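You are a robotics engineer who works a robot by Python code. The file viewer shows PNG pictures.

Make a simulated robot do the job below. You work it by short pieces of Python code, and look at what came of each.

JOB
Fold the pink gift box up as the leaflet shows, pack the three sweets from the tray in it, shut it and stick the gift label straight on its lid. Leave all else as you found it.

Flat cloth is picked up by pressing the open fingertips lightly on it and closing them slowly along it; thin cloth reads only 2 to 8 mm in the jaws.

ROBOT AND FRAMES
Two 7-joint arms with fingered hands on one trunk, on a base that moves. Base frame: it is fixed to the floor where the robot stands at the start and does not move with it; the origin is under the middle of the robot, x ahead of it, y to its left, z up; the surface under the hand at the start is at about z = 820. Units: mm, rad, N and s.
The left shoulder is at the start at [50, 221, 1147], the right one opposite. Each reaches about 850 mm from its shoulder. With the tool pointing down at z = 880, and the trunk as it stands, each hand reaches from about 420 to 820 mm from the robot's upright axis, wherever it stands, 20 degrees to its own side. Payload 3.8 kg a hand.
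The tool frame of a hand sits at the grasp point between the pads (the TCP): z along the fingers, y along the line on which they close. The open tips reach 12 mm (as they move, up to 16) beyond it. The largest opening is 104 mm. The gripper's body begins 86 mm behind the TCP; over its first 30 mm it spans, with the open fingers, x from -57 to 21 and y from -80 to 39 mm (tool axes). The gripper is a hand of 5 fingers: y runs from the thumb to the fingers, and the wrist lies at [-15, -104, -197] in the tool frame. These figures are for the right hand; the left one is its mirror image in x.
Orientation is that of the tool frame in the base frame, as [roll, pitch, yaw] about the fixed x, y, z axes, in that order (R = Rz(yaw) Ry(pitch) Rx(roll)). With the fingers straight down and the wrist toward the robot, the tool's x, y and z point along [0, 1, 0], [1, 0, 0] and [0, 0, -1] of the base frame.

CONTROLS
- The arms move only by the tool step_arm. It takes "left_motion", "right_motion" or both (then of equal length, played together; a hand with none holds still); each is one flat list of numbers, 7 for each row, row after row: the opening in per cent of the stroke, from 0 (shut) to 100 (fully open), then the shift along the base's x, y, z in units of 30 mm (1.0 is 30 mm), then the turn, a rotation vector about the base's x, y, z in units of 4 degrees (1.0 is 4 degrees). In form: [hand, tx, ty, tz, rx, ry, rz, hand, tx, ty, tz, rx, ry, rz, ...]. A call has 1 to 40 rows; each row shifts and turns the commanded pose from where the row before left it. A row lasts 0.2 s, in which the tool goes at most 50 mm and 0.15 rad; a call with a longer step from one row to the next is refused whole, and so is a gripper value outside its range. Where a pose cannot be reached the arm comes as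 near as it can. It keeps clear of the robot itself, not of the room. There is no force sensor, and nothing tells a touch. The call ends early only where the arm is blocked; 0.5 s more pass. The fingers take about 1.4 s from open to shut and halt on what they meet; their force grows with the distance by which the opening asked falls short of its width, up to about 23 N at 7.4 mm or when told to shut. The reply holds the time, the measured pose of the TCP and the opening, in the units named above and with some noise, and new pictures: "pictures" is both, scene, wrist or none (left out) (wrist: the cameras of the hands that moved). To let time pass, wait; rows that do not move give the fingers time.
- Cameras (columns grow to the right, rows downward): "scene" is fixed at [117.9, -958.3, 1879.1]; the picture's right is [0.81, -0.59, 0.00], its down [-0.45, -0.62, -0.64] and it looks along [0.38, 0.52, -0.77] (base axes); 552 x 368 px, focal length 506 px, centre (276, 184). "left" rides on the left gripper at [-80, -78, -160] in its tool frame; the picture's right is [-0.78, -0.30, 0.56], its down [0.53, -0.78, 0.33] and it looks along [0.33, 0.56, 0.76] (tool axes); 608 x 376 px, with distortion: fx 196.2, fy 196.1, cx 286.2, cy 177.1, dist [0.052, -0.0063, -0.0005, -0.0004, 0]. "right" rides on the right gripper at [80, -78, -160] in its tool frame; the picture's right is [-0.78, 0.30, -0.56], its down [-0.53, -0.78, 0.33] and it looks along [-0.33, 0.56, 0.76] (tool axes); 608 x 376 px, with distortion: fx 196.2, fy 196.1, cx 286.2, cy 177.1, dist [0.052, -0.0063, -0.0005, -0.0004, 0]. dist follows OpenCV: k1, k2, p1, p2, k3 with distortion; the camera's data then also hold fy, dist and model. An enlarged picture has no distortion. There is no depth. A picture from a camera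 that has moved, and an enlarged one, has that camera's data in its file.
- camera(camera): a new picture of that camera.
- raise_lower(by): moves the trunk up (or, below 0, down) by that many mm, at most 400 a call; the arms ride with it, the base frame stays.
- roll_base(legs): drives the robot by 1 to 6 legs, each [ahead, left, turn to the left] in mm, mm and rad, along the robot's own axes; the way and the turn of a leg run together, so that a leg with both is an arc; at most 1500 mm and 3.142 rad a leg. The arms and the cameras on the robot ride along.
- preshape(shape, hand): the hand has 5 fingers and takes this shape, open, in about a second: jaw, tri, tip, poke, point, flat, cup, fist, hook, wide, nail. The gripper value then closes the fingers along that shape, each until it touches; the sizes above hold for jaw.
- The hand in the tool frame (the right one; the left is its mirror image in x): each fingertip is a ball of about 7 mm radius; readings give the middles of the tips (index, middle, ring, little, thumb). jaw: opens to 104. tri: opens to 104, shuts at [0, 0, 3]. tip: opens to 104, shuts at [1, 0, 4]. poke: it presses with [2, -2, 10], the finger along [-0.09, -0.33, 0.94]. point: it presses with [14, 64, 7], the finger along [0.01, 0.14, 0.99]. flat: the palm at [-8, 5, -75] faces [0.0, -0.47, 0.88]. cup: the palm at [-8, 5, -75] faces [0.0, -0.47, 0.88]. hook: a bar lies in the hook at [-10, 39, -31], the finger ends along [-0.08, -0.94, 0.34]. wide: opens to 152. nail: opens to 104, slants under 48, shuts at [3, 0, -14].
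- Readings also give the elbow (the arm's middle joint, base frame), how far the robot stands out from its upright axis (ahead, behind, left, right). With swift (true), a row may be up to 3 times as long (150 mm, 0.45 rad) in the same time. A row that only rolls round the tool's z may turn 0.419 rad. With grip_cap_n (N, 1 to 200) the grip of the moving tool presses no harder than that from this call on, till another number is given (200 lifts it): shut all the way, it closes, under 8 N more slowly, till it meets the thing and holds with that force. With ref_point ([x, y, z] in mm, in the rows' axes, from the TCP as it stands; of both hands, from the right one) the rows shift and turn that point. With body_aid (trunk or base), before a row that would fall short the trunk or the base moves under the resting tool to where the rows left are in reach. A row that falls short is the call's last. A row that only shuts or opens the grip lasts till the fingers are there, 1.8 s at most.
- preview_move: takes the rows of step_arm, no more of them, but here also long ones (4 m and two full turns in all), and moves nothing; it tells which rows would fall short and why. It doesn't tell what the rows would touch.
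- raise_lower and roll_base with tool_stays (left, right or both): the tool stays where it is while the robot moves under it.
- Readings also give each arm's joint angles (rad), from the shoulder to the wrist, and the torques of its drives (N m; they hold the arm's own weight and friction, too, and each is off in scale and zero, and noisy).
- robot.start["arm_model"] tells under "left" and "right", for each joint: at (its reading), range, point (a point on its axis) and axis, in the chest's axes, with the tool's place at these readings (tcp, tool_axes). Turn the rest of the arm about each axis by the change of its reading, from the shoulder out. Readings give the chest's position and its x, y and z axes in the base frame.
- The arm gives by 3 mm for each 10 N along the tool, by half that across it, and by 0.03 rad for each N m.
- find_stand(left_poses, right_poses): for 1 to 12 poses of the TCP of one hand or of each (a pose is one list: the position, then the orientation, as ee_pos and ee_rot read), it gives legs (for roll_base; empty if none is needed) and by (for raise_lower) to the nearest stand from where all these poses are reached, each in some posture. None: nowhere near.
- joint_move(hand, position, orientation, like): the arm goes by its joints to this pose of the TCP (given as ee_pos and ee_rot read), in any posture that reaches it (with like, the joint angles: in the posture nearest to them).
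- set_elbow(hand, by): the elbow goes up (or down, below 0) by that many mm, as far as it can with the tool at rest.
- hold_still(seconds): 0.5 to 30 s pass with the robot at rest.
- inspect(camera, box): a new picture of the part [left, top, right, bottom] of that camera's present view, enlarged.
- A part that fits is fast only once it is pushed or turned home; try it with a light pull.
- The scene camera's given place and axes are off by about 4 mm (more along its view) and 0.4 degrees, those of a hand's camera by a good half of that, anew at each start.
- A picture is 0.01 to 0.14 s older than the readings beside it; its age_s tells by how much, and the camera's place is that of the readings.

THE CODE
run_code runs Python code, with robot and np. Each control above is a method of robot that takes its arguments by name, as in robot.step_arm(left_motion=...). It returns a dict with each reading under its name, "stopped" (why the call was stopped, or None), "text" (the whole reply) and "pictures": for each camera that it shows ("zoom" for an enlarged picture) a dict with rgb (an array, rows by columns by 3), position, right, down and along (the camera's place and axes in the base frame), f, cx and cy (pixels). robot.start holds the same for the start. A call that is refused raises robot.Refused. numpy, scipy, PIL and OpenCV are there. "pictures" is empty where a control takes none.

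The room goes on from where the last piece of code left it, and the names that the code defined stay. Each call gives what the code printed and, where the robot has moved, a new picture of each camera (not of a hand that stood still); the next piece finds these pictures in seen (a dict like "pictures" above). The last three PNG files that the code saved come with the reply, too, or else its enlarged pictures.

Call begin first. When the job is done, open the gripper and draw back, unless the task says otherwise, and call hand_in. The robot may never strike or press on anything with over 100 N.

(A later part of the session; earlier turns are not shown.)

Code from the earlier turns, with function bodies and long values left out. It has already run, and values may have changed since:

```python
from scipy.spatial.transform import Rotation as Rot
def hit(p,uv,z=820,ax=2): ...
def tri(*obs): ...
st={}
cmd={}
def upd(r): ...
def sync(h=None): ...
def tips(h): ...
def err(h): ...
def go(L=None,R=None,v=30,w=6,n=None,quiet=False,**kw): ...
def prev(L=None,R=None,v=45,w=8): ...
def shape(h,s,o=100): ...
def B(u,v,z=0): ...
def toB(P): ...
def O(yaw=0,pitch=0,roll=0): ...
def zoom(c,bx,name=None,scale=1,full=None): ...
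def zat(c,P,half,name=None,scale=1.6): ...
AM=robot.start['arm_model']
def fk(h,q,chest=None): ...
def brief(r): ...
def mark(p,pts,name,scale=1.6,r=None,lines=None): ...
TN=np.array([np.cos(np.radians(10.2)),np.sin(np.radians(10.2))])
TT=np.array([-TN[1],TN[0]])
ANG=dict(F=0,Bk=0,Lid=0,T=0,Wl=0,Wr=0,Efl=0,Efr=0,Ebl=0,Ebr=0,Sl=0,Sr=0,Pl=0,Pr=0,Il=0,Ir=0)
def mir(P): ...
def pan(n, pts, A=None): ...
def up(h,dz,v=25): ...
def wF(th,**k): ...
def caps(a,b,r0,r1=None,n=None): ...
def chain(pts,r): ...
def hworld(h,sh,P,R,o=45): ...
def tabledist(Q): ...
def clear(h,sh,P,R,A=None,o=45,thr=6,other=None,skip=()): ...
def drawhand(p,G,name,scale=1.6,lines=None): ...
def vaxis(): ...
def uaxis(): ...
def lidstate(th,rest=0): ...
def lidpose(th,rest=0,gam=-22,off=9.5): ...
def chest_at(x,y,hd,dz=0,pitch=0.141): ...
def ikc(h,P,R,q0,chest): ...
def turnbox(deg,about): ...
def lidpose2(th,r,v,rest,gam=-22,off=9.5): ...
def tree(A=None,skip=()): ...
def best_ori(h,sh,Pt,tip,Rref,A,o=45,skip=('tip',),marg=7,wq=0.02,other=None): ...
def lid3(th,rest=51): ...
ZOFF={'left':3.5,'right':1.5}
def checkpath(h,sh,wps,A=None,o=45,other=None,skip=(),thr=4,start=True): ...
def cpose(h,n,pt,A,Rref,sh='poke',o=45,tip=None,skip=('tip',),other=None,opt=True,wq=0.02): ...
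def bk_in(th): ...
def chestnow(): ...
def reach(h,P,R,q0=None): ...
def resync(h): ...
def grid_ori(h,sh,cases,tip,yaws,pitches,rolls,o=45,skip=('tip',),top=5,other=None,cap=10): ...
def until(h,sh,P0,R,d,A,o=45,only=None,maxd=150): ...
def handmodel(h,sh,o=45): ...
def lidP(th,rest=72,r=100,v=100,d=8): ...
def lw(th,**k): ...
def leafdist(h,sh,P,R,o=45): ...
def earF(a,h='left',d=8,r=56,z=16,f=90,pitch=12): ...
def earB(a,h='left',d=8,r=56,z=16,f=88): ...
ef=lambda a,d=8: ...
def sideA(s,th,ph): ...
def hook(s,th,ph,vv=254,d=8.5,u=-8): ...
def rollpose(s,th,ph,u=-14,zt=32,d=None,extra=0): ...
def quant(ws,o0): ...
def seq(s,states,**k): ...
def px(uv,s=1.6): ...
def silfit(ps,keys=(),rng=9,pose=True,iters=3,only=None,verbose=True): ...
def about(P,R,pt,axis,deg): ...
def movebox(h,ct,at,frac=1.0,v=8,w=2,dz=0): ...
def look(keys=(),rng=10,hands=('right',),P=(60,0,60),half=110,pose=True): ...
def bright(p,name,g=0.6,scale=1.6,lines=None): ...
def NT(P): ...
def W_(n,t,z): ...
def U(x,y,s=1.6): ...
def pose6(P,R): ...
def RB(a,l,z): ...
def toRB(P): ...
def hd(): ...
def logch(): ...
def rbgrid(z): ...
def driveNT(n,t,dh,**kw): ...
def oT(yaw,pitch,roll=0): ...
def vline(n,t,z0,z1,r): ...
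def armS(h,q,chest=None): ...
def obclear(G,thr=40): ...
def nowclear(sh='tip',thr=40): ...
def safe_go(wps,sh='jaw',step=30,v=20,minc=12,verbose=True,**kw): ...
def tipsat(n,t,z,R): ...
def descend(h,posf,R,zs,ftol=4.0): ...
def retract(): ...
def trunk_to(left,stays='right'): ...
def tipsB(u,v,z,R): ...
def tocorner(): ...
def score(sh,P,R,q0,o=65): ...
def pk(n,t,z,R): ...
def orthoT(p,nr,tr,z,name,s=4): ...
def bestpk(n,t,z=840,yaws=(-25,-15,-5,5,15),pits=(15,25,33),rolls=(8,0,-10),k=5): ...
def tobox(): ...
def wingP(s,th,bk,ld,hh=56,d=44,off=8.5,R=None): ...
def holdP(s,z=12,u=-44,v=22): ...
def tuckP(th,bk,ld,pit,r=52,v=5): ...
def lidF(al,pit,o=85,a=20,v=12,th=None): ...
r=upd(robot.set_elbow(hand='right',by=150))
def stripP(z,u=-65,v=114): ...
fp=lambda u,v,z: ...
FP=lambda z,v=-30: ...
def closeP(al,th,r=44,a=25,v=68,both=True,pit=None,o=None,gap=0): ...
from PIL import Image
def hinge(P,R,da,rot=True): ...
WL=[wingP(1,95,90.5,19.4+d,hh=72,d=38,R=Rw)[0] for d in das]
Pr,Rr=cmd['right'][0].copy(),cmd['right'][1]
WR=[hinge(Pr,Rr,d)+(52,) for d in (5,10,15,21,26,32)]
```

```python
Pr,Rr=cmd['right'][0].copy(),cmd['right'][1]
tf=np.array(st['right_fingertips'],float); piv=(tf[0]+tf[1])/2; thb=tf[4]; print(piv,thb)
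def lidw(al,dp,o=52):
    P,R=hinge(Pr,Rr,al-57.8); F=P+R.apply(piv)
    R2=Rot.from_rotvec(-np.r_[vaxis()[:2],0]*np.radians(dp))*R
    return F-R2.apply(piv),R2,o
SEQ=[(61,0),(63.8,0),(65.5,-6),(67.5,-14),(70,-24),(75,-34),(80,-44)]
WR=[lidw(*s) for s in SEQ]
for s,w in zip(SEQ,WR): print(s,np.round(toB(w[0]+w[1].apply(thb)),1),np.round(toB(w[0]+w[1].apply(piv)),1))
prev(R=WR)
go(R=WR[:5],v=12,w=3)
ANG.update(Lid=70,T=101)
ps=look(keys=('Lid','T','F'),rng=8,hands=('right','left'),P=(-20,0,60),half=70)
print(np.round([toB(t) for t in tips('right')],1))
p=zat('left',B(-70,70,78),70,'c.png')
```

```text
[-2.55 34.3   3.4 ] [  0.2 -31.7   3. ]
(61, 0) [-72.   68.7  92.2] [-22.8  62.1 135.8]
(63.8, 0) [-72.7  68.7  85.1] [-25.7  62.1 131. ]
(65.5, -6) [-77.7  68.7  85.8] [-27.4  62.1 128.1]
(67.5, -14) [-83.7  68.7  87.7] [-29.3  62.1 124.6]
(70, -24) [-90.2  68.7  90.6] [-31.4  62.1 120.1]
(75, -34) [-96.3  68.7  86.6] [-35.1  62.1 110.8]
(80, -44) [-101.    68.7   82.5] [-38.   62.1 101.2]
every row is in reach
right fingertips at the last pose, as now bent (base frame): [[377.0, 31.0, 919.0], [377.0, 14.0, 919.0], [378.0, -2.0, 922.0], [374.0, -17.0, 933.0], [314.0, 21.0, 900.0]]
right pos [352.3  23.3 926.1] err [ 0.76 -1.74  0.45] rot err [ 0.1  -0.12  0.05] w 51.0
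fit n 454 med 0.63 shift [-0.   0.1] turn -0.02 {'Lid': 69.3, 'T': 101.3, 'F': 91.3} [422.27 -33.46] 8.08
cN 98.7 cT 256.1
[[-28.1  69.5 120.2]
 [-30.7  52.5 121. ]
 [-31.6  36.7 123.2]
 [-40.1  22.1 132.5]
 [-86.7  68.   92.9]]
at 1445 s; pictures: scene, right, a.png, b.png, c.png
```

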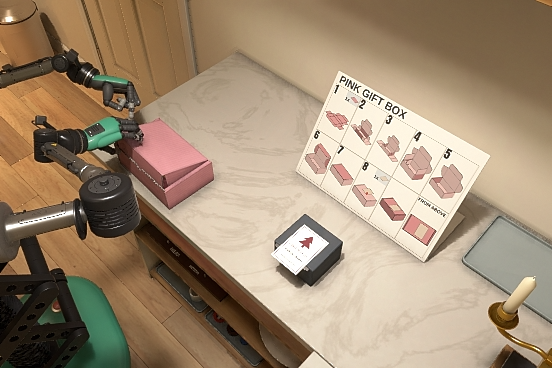

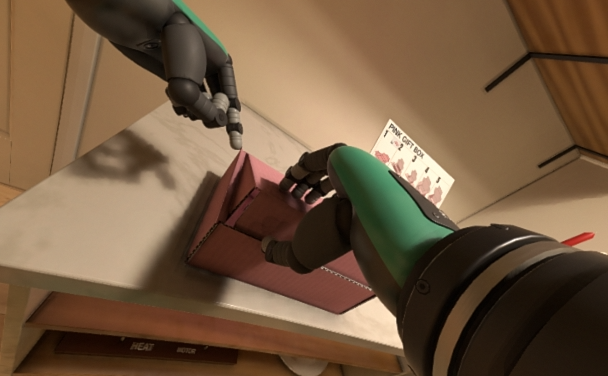

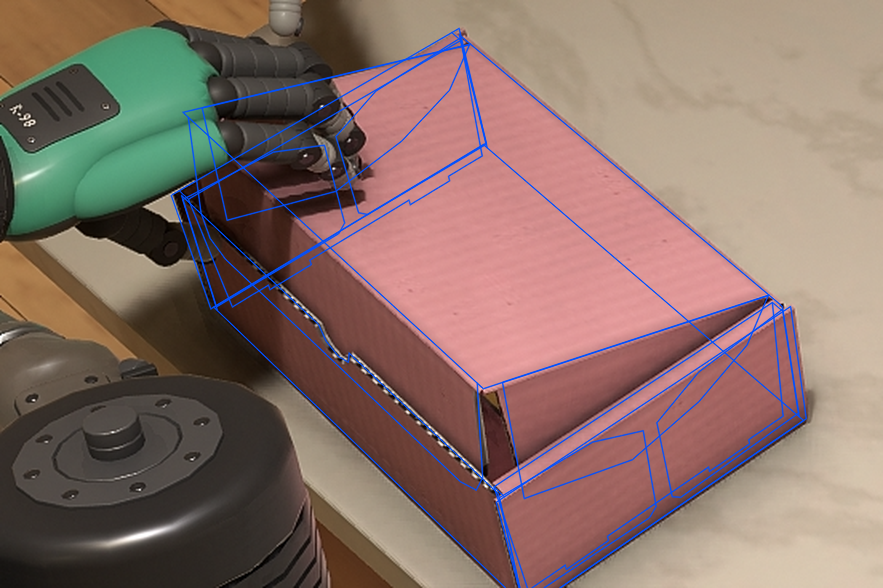

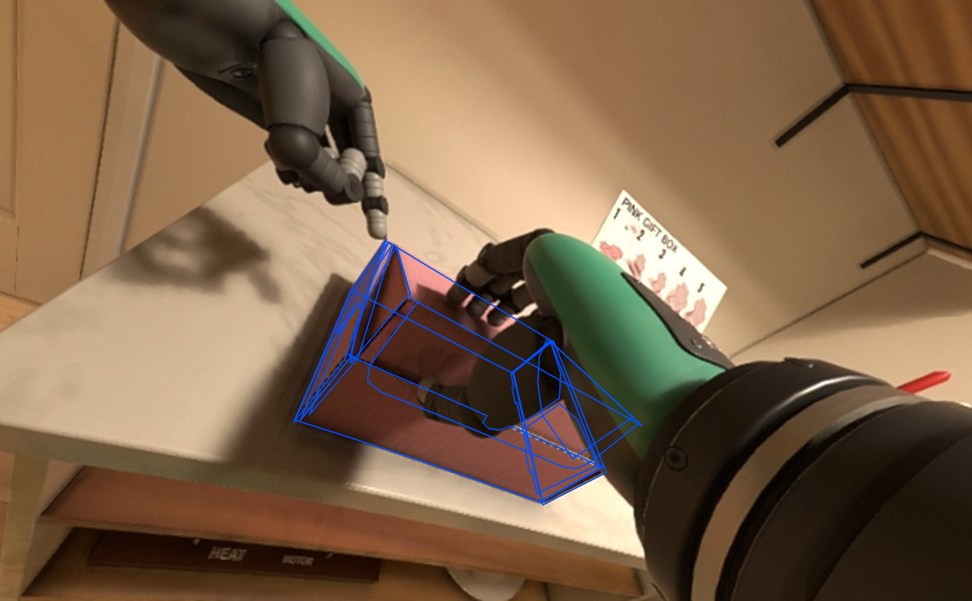

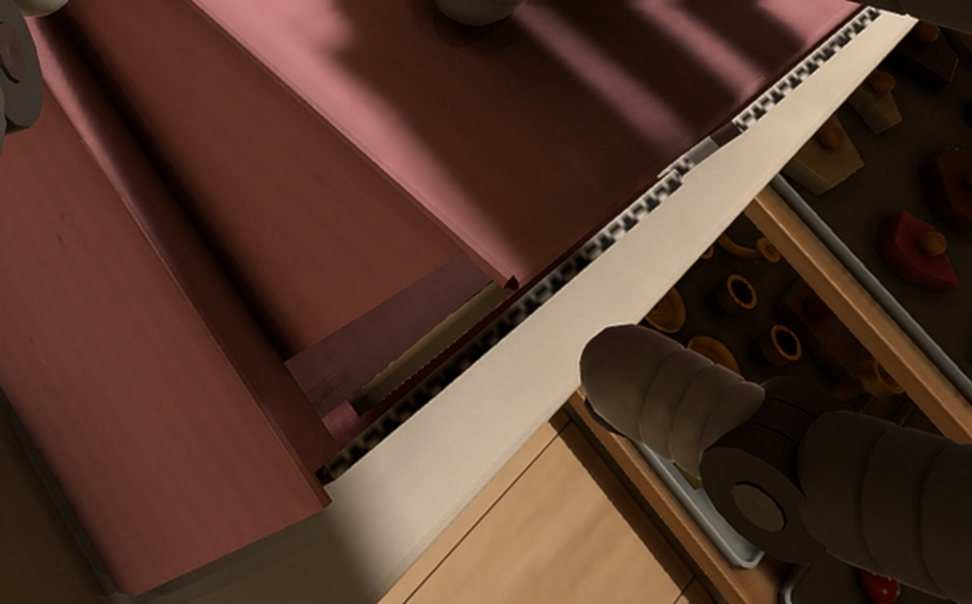

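```python
for s in [(75,-34),(80,-44),(85,-52),(88,-56),(90,-58)]:
    go(R=[lidw(*s)],v=12,w=3,quiet=True); print(s,np.round(err('right')[0],1),np.round(toB(tips('right')[0]),1),np.round(toB(tips('right')[4]),1))
ANG.update(Lid=89,T=90)
ps=look(keys=('Lid','F'),rng=8,hands=('right','left'),P=(-20,0,60),half=70)
p=zat('left',B(-50,70,75),80,'c.png')
```

```text
(75, -34) [-0.1 -0.9  1.8] [-32.7  70.4 112.9] [-93.3  68.8  90.4]
(80, -44) [ 1.  -1.   1.7] [-34.5  70.3 103.1] [-96.9  68.5  86.1]
(85, -52) [-0.7 -2.   1.3] [-38.5  69.4  93. ] [-101.6   67.9   79.2]
(88, -56) [ 2.3  0.1 -0.6] [-36.1  71.   85.3] [-99.5  69.4  72.6]
(90, -58) [0.  0.6 0.7] [-38.7  71.9  82.6] [-102.1   70.3   69.9]
fit n 448 med 0.87 shift [0.  0.3] turn -0.13 {'Lid': 82.0, 'F': 89.8} [422.05 -33.15] 8.14
cN 98.5 cT 255.8
at 1448 s; pictures: scene, right, a.png, b.png, c.png
```

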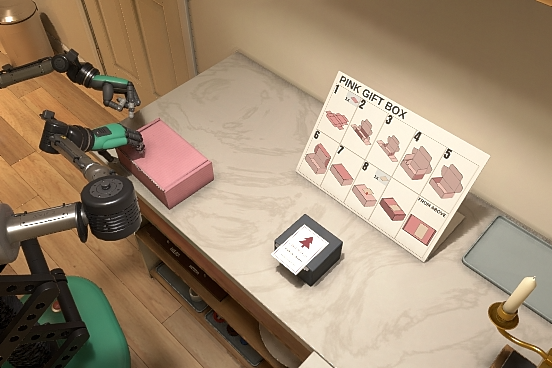

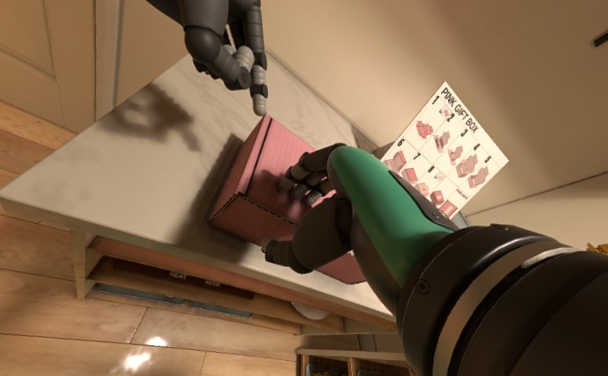

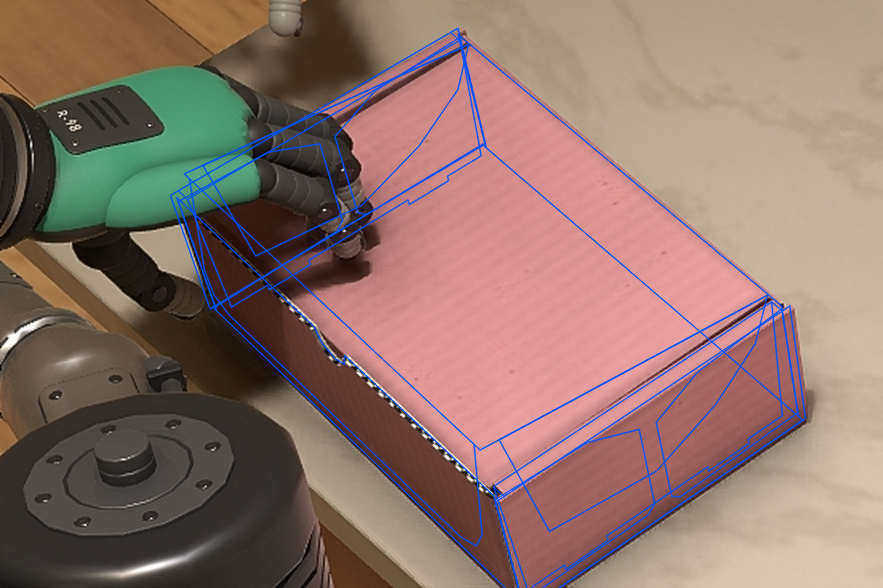

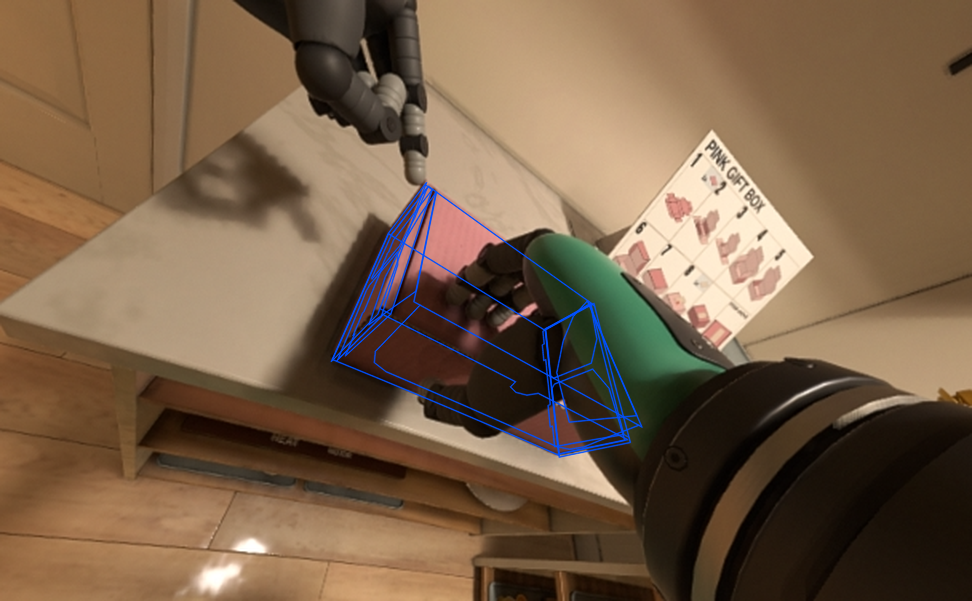

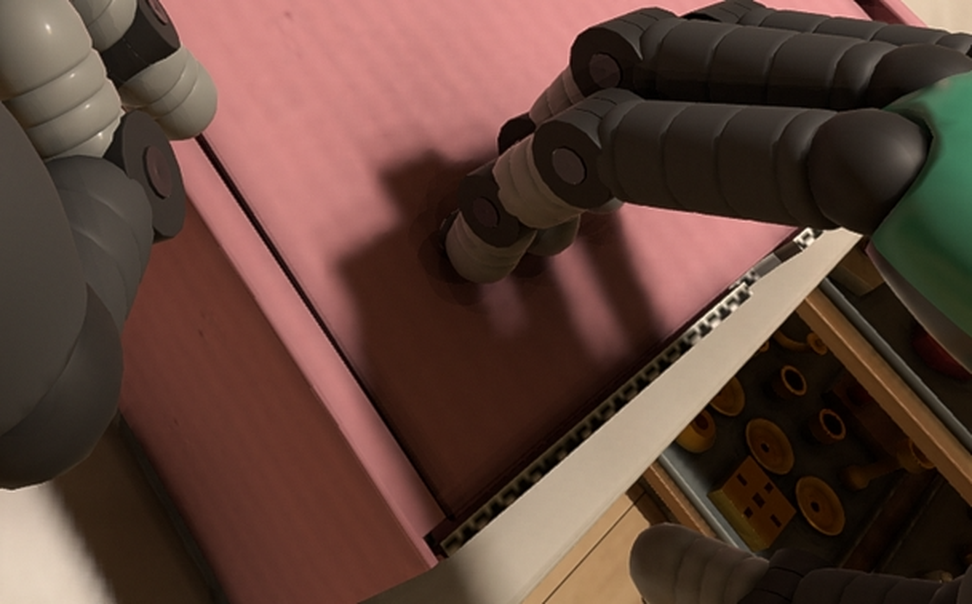

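```python
ANG.update(Lid=89.5,T=90,F=90.5)
for k in range(3):
    up('right',-2,v=8); e=err('right')[0]; print(np.round(e,1),np.round(toB(tips('right')[0]),1))
    if e[2]>2.5: break
robot.hold_still(seconds=2)
up('right',22,v=10)
upd(robot.hold_still(seconds=3))
p=zat('scene',B(0,0,60),60); mark(p,[],'a.png',lines=[])
p=zat('left',B(-50,70,75),80,'c.png')
p=zat('right',B(-70,70,70),80,'b.png')
```

```text
[ 0.7 -2.1  1.8] [-38.1  68.7  81.8]
[-0.7 -1.1  3.9] [-39.3  69.9  81.9]
at 1456 s; pictures: scene, right, a.png, c.png, b.png
```

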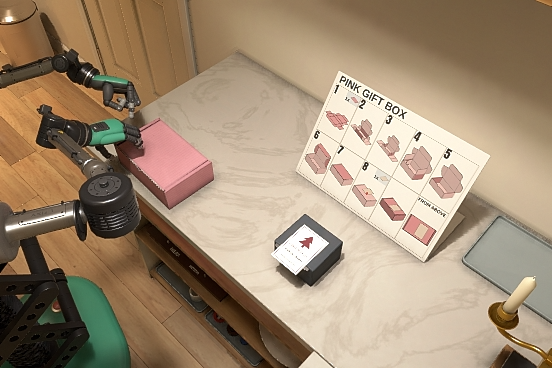

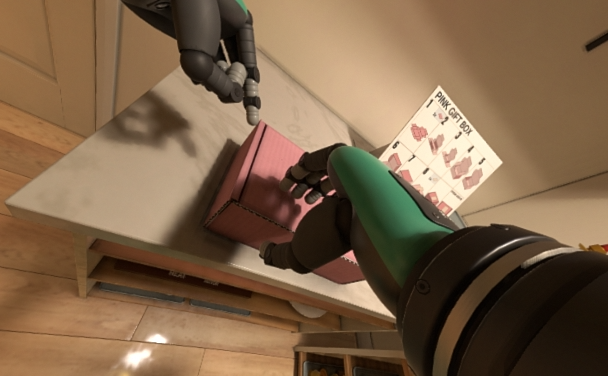

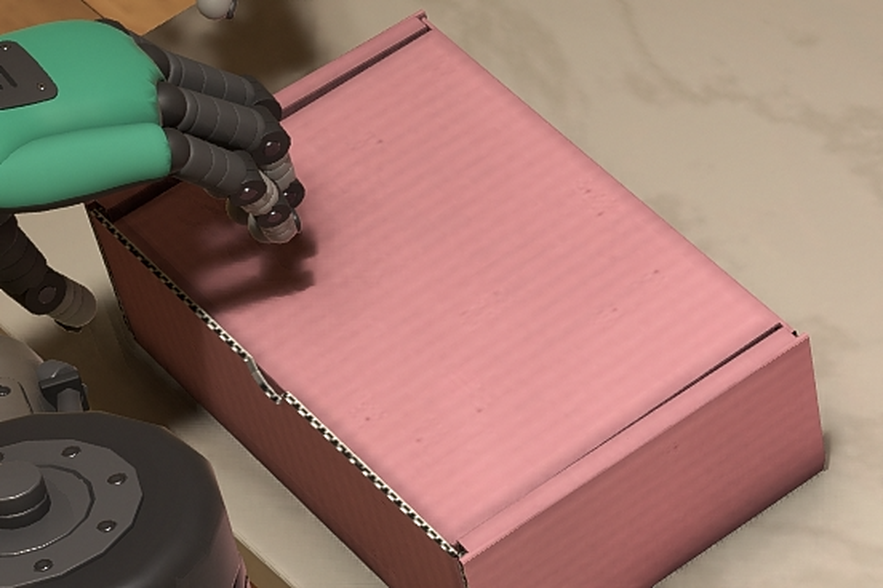

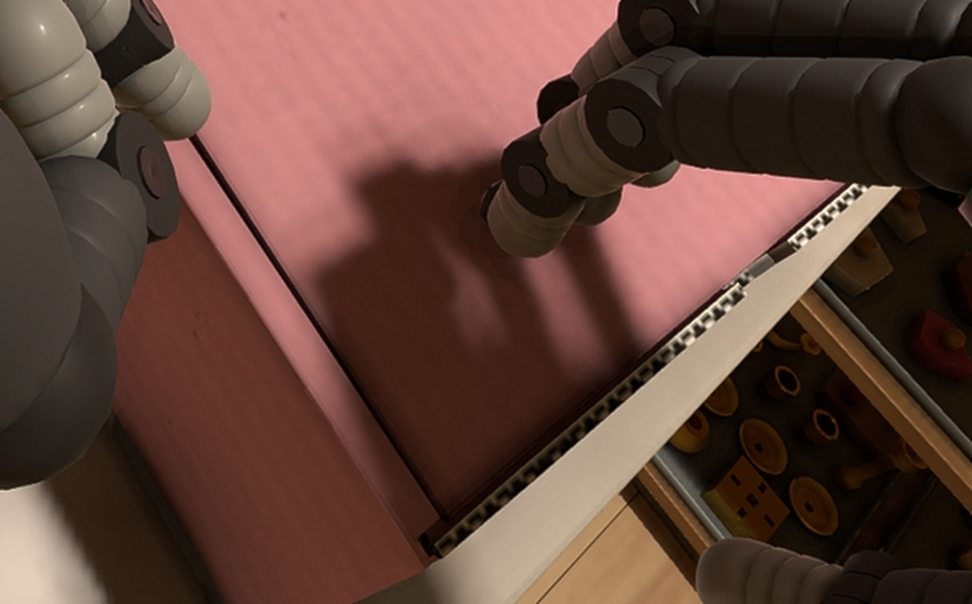

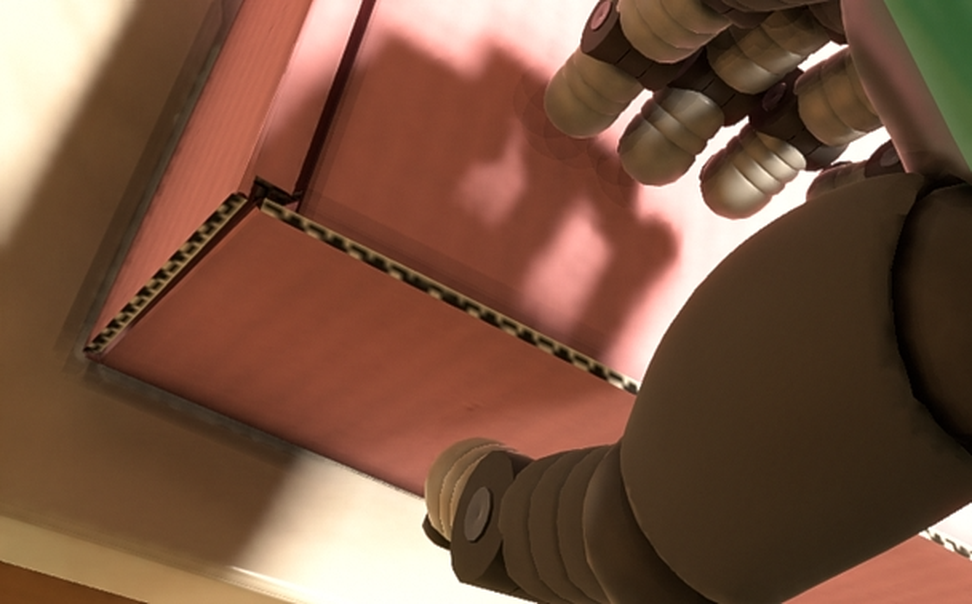

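```python
pa=zat('scene',B(-20,-60,70),30)
upd(robot.hold_still(seconds=30))
pb=zat('scene',B(-20,-60,70),30)
Image.fromarray(np.hstack([pa['rgb'],pb['rgb']])).save('a.png')
go(L=[(cmd['left'][0]+np.r_[40*vaxis()[:2],90],None)],R=[(cmd['right'][0]+[0,0,90],None,52)],v=30,quiet=True)
p=zoom('scene',[262,205,352,295],'b.png',1.6)
p=zoom('scene',[398,205,448,255],'c.png',2.2)
```

```text
at 1487 s; pictures: scene, right, left, a.png, b.png, c.png
```

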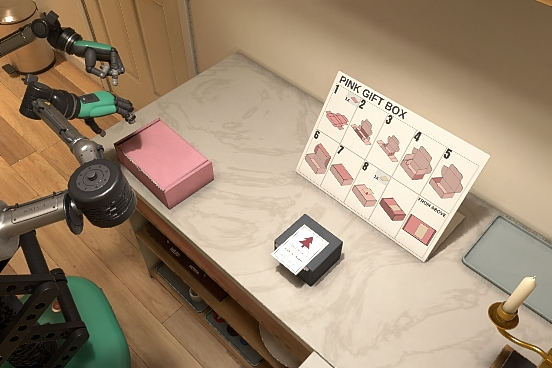

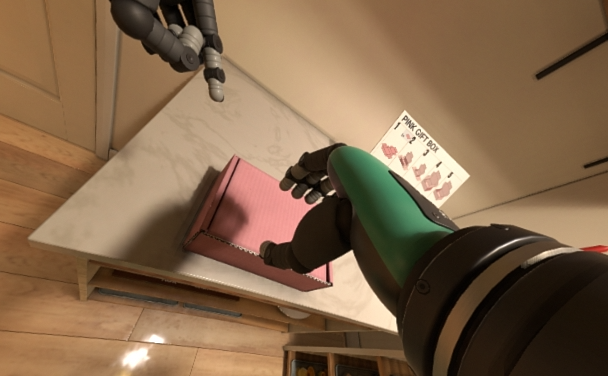

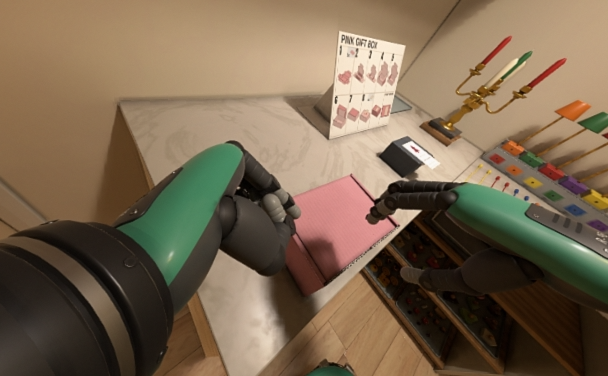

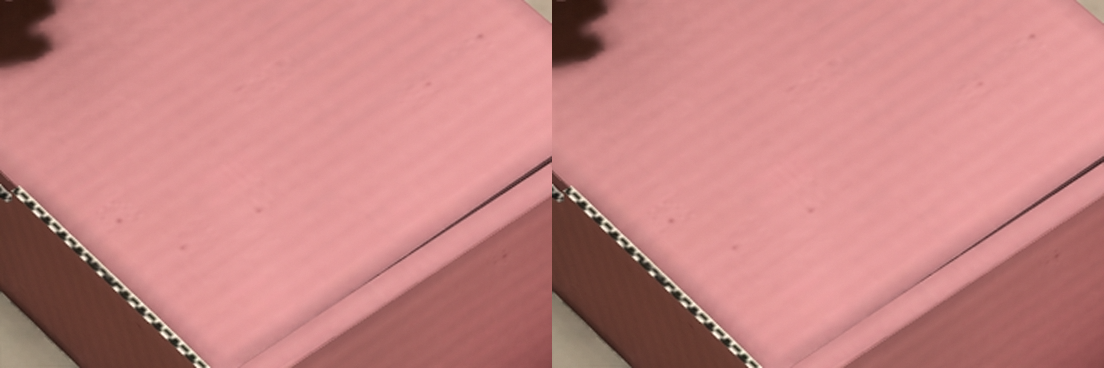

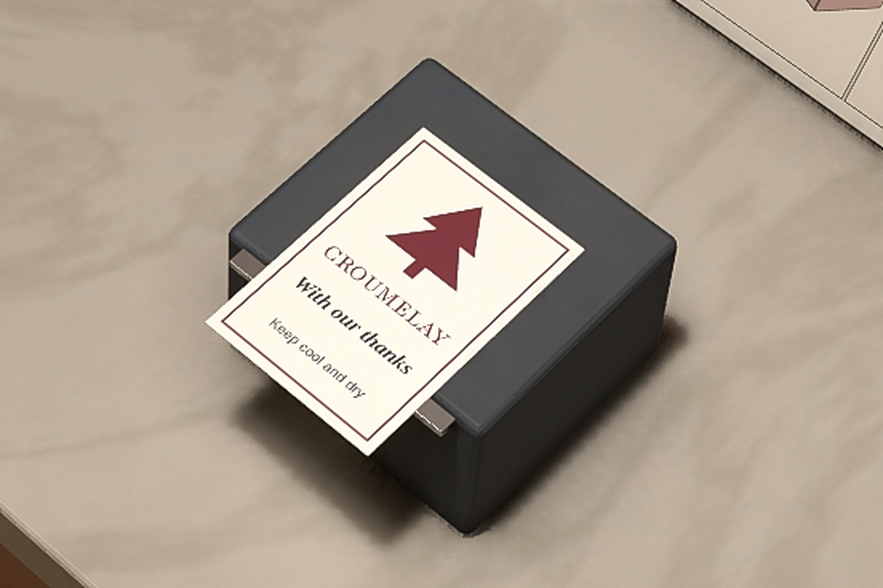

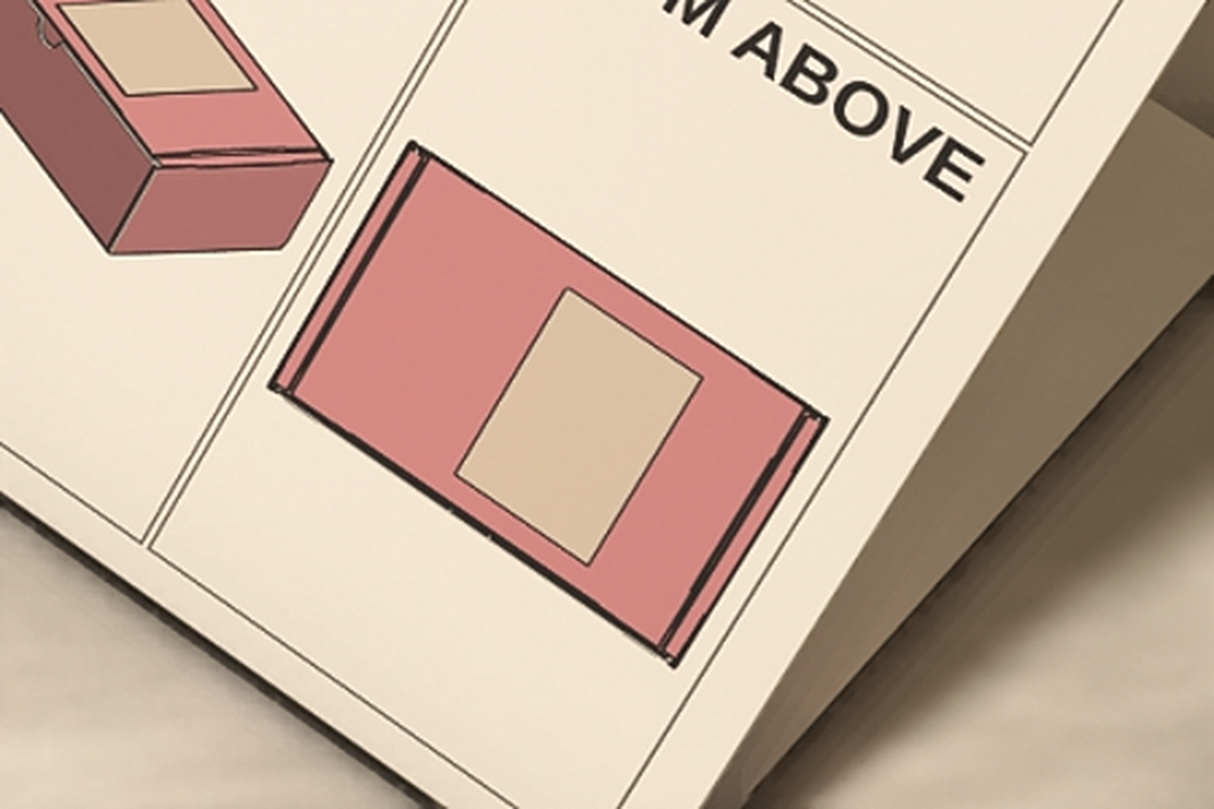

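```python
import cv2
H=cv2.getPerspectiveTransform(np.float32([[411,143],[828,418],[675,666],[269,386]]),np.float32([[75,117.5],[75,-117.5],[-75,-117.5],[-75,117.5]]))
Lq=cv2.perspectiveTransform(np.float32([[[568,288],[703,378],[589,566],[455,473]]]),H)[0]; print(Lq,Lq.mean(0))
pz=zoom('scene',[262,205,352,295],'a.png',1.6)
pl=zat('left',np.array([540,-480,880.]),45,'b.png')
```

```text
[[ 57.02  16.92]
 [ 56.82 -59.05]
 [-57.36 -59.21]
 [-56.9   17.91]] [ -0.1  -20.86]
at 1487 s; pictures: a.png, b.png
```

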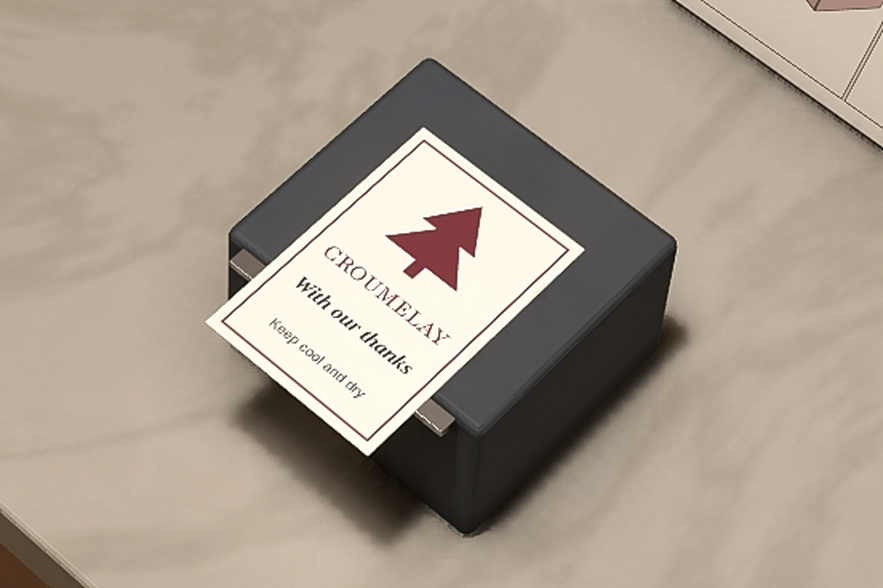

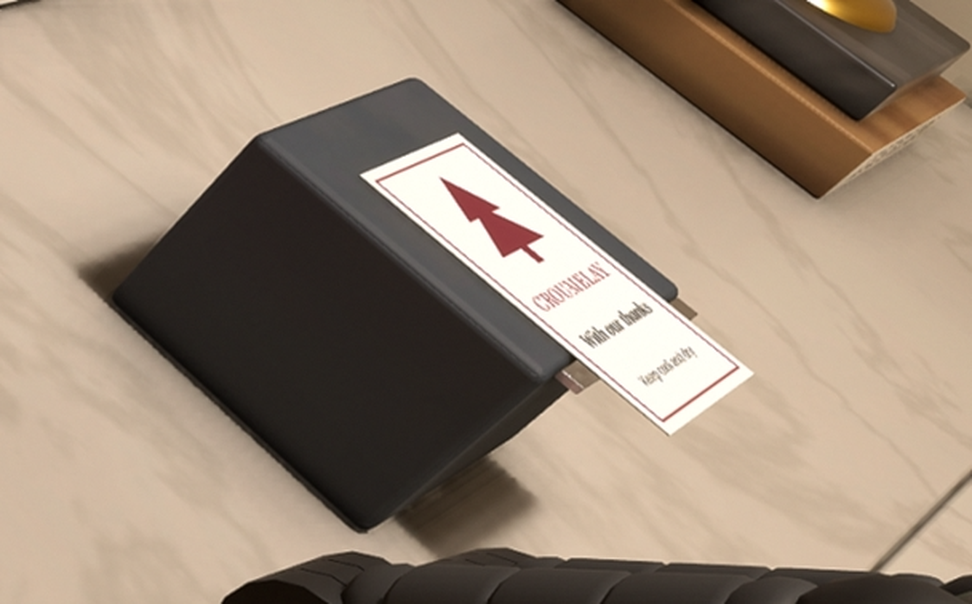

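```python
cs={'FL':((421,127),(359,175)),'FR':((584,249),(459,133)),'NR':((369,456),(754,373)),'NL':((206,322),(669,436)),
    'barL':((229,262),(577,393)),'barR':((444,436),(698,314)),'topNL':((230,236),(541,381)),'topFL':((429,59),(256,138))}
LC={}
for k,(a,b) in cs.items():
    X,e=tri((pz,U(*a)),(pl,U(*b))); LC[k]=X; print(k,np.round(X,1),np.round([X[:2]@TN[:2],X[:2]@TT[:2],X[2]-818],1),e)
for a,b in[('FL','FR'),('NL','NR'),('FL','NL'),('FR','NR')]:
    d=LC[a]-LC[b]; print(a,b,round(np.linalg.norm(d),1),round(np.degrees(np.arctan2(d[1],d[0])),1))
print(NT(hit(pz,U(467,535),818)),NT(hit(pl,U(361,530),818)),NT(hit(pl,U(113,302),818)))
```

```text
FL [ 583.9 -441.2  895.7] [ 496.5 -537.7   77.7] [0.2, 0.2]
FR [ 597.5 -516.2  896.4] [ 496.6 -613.8   78.4] [0.1, 0.1]
NR [ 486.3 -536.9  896.1] [ 383.5 -614.6   78.1] [0.3, 0.3]
NL [ 472.6 -462.3  895.6] [ 383.2 -538.6   77.6] [0.4, 0.4]
barL [ 494.3 -445.9  893.1] [ 407.5 -526.4   75.1] [0.5, 0.5]
barR [ 512.  -545.1  894.7] [ 407.4 -627.2   76.7] [0.2, 0.2]
topNL [ 501.2 -436.9  892.2] [ 415.9 -518.7   74.2] [0.5, 0.5]
topFL [ 606.7 -417.1  892.2] [ 523.2 -518.    74.2] [0.1, 0.1]
FL FR 76.2 100.3
NL NR 75.9 100.4
FL NL 113.3 10.7
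FR NR 113.2 10.6
[ 419. -634.  818.] [ 417. -525.  818.] [ 523. -524.  818.]
at 1487 s; pictures: none, as the robot has not moved
```

```python
print(np.round(chestnow()[1],2))
def chestat(n,t,dh,dz=0):
    X,Y,Hh=st['robot x, y, heading']; c,A=chestnow(); Q=Rot.from_euler('z',np.radians(10.2+dh)-Hh)
    return W_(n,t,0)+Q.apply(c-[X,Y,0])+[0,0,dz],Q.as_matrix()@A
lo,hi=np.array(AM['right']['range']).T
rs=np.random.RandomState(0)
def sols(h,P,R,ch,n=10):
    lo,hi=np.array(AM[h]['range']).T; out=[]
    for i in range(n):
        q0=np.array(st[h+'_joint angles']) if i==0 else lo+(hi-lo)*rs.uniform(.2,.8,7)
        q,e,pts=ikc(h,P,R,q0,ch)
        if e<2: out.append((round(float(np.minimum(q-lo,hi-q).min()),2),q.round(2),NT(pts[3])))
    return sorted(out,key=lambda x:-x[0])
PG=W_(394,-576,896)
import time
for n,t,dh in [(-106,-250,-14),(-180,-330,0),(-250,-330,0),(-250,-250,-14)]:
    ch=chestat(n,t,dh)
    s=sols('right',PG,oT(0,82),ch,5); s2=sols('right',B(-44,-21,112),O(0,66),ch,5)
    print(n,t,dh,s[:1],s2[:1])
```

```text
[[ 0.99  0.07  0.14]
 [-0.07  1.   -0.01]
 [-0.14 -0.    0.99]]
-106 -250 -14 [(0.77, array([ 0.01,  0.37, -0.19,  1.69,  0.29,  0.58,  0.05]), array([-140., -573.,  873.]))] [(0.27, array([ 0.59, -0.13, -1.45,  1.54, -1.33, -1.28,  1.49]), array([  31., -443.,  894.]))]
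-180 -330 0 [(0.59, array([ 0.41,  0.9 , -0.93,  1.69, -1.67, -1.11,  2.41]), array([ -58., -765.,  960.]))] [(0.05, array([ 1.44, -0.35, -2.07,  1.17, -0.27, -1.74,  2.01]), array([ 123., -427., 1064.]))]
-250 -330 0 [(0.72, array([ 0.26,  0.31, -0.22,  1.44,  0.59,  0.61, -0.3 ]), array([-137., -636.,  875.]))] [(0.05, array([ 1.27, -0.35, -1.83,  0.87, -0.56, -1.44,  1.95]), array([  37., -425., 1029.]))]
-250 -250 -14 [(0.92, array([ 0.78,  0.52, -1.01,  1.1 ,  1.14,  0.87, -0.29]), array([-116., -639.,  946.]))] [(0.06, array([ 0.87, -0.34, -1.33,  0.99, -1.23, -1.07,  1.76]), array([ -47., -401.,  956.]))]
at 1487 s; pictures: none, as the robot has not moved
```

```python
go(R=[(W_(330,-150,1060),oT(0,20),52)],v=30,quiet=True)
shape('right','tri',30)
print(st['right_fingertips'])
driveNT(-106,-250,-14)
print(NT(st['right_ee_pos']),NT(st['left_ee_pos']),NT(st['right_elbow']),np.round(st['right_joint angles'],2))
```

```text
[[9.1, 22.9, 4.6], [-9.0, 23.2, 3.0], [-24.7, -6.6, -55.1], [-36.0, -8.0, -62.0], [-0.1, -22.4, 1.4]]
['clock: 1493.7', 'trunk travel left (down, up): [-227.0, 230.0]', 'robot x, y, heading: [-59.9, -259.5, -0.065]', 'chest position: [-48.4, -262.7, 1154.4]']
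at [-105. -245.] -13.9 stopped None
[ 329. -405. 1061.] [ 419. -183. 1024.] [  38. -726. 1190.] [ 1.9   0.88 -1.52  2.39  0.83 -1.34  1.37]
at 1494 s; pictures: scene, right, left
```

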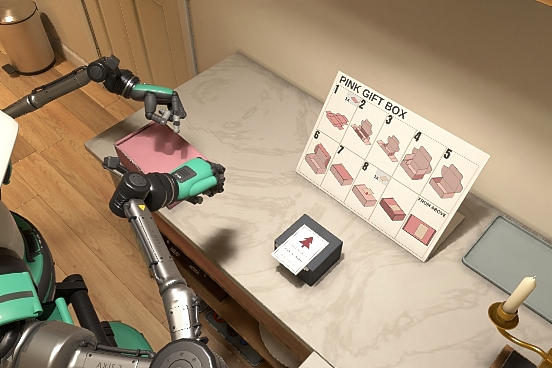

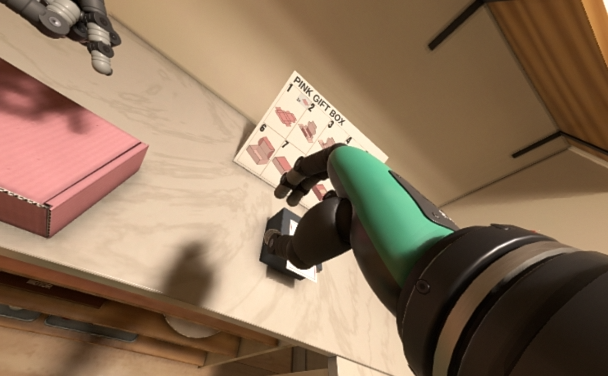

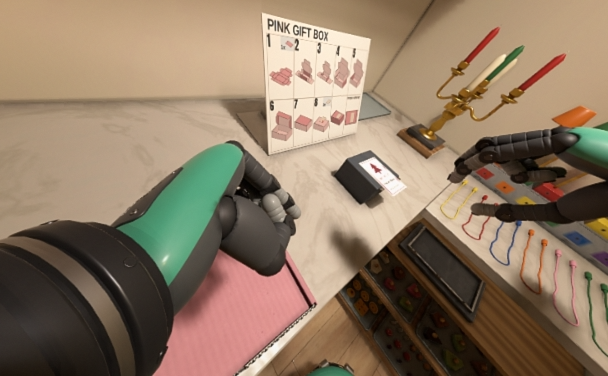

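```python
Rg=oT(0.4,84)
P1=W_(370,-560,1020)
qg,e,pts=ikc('right',P1,Rg,np.array([0.01,0.37,-0.19,1.69,0.29,0.58,0.05]),chestnow()); print(qg.round(2),e,NT(pts[3]))
q0=np.array(st['right_joint angles'])
for t in np.linspace(0,1,8):
    p,Q,pts=fk('right',q0+(qg-q0)*t,chestnow()); print(NT(p),NT(pts[3]),NT(pts[5]))
print(clear('right','tri',PG,Rg,o=25,thr=25))
```

```text
[-0.07  0.36 -0.06  2.1   0.32  0.27  0.03] 0.0013139581796732863 [-160. -566.  875.]
[ 330. -405. 1061.] [  39. -724. 1189.] [ 164. -420. 1210.]
[ 336. -328. 1064.] [  60. -714. 1136.] [ 176. -411. 1197.]
[ 341. -278. 1087.] [  65. -699. 1076.] [ 190. -413. 1182.]
[ 354. -265. 1118.] [  52. -680. 1015.] [ 205. -427. 1160.]
[ 376. -296. 1138.] [  20. -656.  958.] [ 218. -453. 1125.]
[ 399. -364. 1131.] [ -29. -629.  913.] [ 222. -489. 1075.]
[ 402. -458. 1089.] [ -90. -598.  884.] [ 206. -532. 1010.]
[ 370. -560. 1020.] [-160. -566.  875.] [ 163. -576.  937.]
[]
at 1494 s; pictures: none, as the robot has not moved
```

```python
r=upd(robot.joint_move(hand='right',position=[float(x) for x in P1],orientation=[float(x) for x in Rg.as_euler('xyz')],like=[float(x) for x in qg])); brief(r)
upd(robot.hold_still(seconds=0.5)); sync('right'); print(np.round(st['right_joint angles'],2))
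go(R=[(W_(330,-576,960),Rg,30),(W_(320,-576,899),Rg,30)],v=25)
print(np.round(st['right_joint angles'],2),NT(st['right_elbow']),st['chest position'])
pr=zat('right',W_(420,-576,896),110,'a.png')
pl=zat('left',W_(390,-576,896),60,'b.png')
ps=zat('scene',W_(390,-576,896),50,'c.png')
```

```text
Traceback (most recent call last):
  File "code252", line 1, in <module>
    r=upd(robot.joint_move(hand='right',position=[float(x) for x in P1],orientation=[float(x) for x in Rg.as_euler('xyz')],like=[float(x) for x in qg])); brief(r)
          ~~~~~~~~~~~~~~~~^^^^^^^^^^^^^^^^^^^^^^^^^^^^^^^^^^^^^^^^^^^^^^^^^^^^^^^^^^^^^^^^^^^^^^^^^^^^^^^^^^^^^^^^^^^^^^^^^^^^^^^^^^^^^^^^^^^^^^^^^^^^^
Refused: it found no way there; nothing moved
at 1494 s; pictures: scene
```

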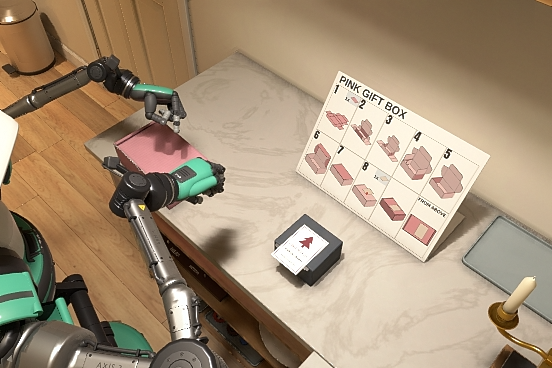

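```python
prev(R=[(W_(380,-520,1080),oT(0,45),30),(P1,Rg,30),(W_(320,-576,899),Rg,30),(PG,Rg,30)])
```

```text
every row is in reach
right fingertips at the last pose, as now bent (base frame): [[494.0, -488.0, 918.0], [497.0, -505.0, 918.0], [440.0, -532.0, 894.0], [435.0, -545.0, 894.0], [490.0, -498.0, 871.0]]
at 1494 s; pictures: scene
```

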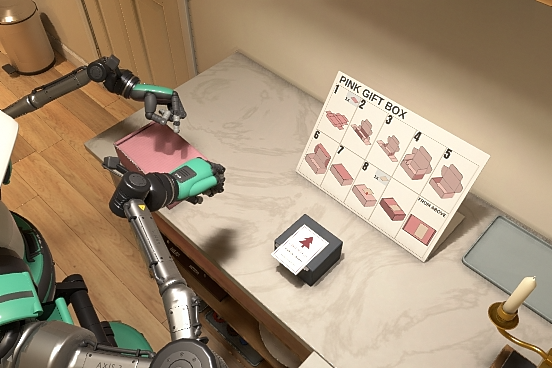

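```python
go(R=[(W_(380,-520,1080),oT(0,45),30)],v=25,w=5,quiet=True); print(np.round(st['right_joint angles'],2),NT(st['right_elbow']))
go(R=[(P1,Rg,30)],v=25,w=4); print(np.round(st['right_joint angles'],2),NT(st['right_elbow']),st['chest position'])
```

```text
[ 1.68  1.28 -1.56  2.4   0.17 -0.88  1.46] [ -71. -764. 1144.]
right pos [ 463.2 -486.1 1019.5] err [-0.12 -0.47 -0.5 ] rot err [-0.02 -0.21 -0.33] w 32.9
[ 1.23  1.23 -1.74  2.1  -1.39 -1.21  2.41] [ -67. -759. 1083.] [-48.6, -263.5, 1154.8]
at 1498 s; pictures: scene, right
```

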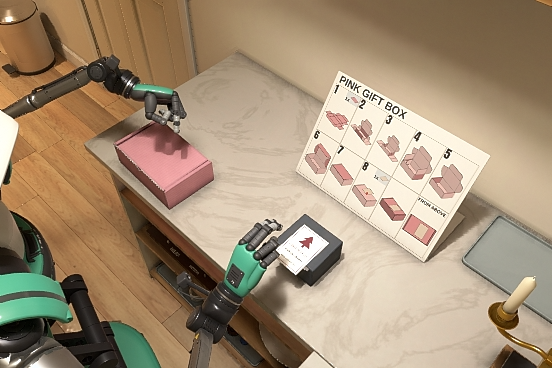

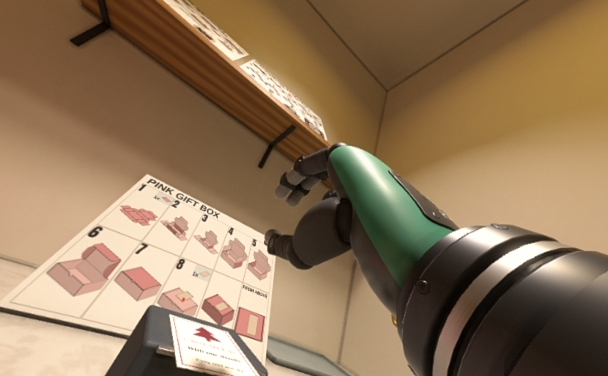

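```python
go(R=[(W_(330,-576,960),Rg,30),(W_(325,-576,899),Rg,30)],v=20)
print(np.round(st['right_joint angles'],2),NT(st['right_elbow']),st['chest position'])
pr=zat('right',W_(400,-576,896),100,'a.png')
pl=zat('left',W_(380,-576,896),55,'b.png')
ps=zat('scene',W_(380,-576,896),50,'c.png')
```

```text
right pos [ 422.  -508.6  897.7] err [ 0.14  0.74 -1.3 ] rot err [ 0.02 -0.09 -0.28] w 32.9
[ 1.03  1.12 -1.87  1.85 -1.59 -1.47  2.56] [ -61. -745. 1047.] [-48.8, -263.4, 1154.8]
at 1500 s; pictures: scene, right, a.png, b.png, c.png
```

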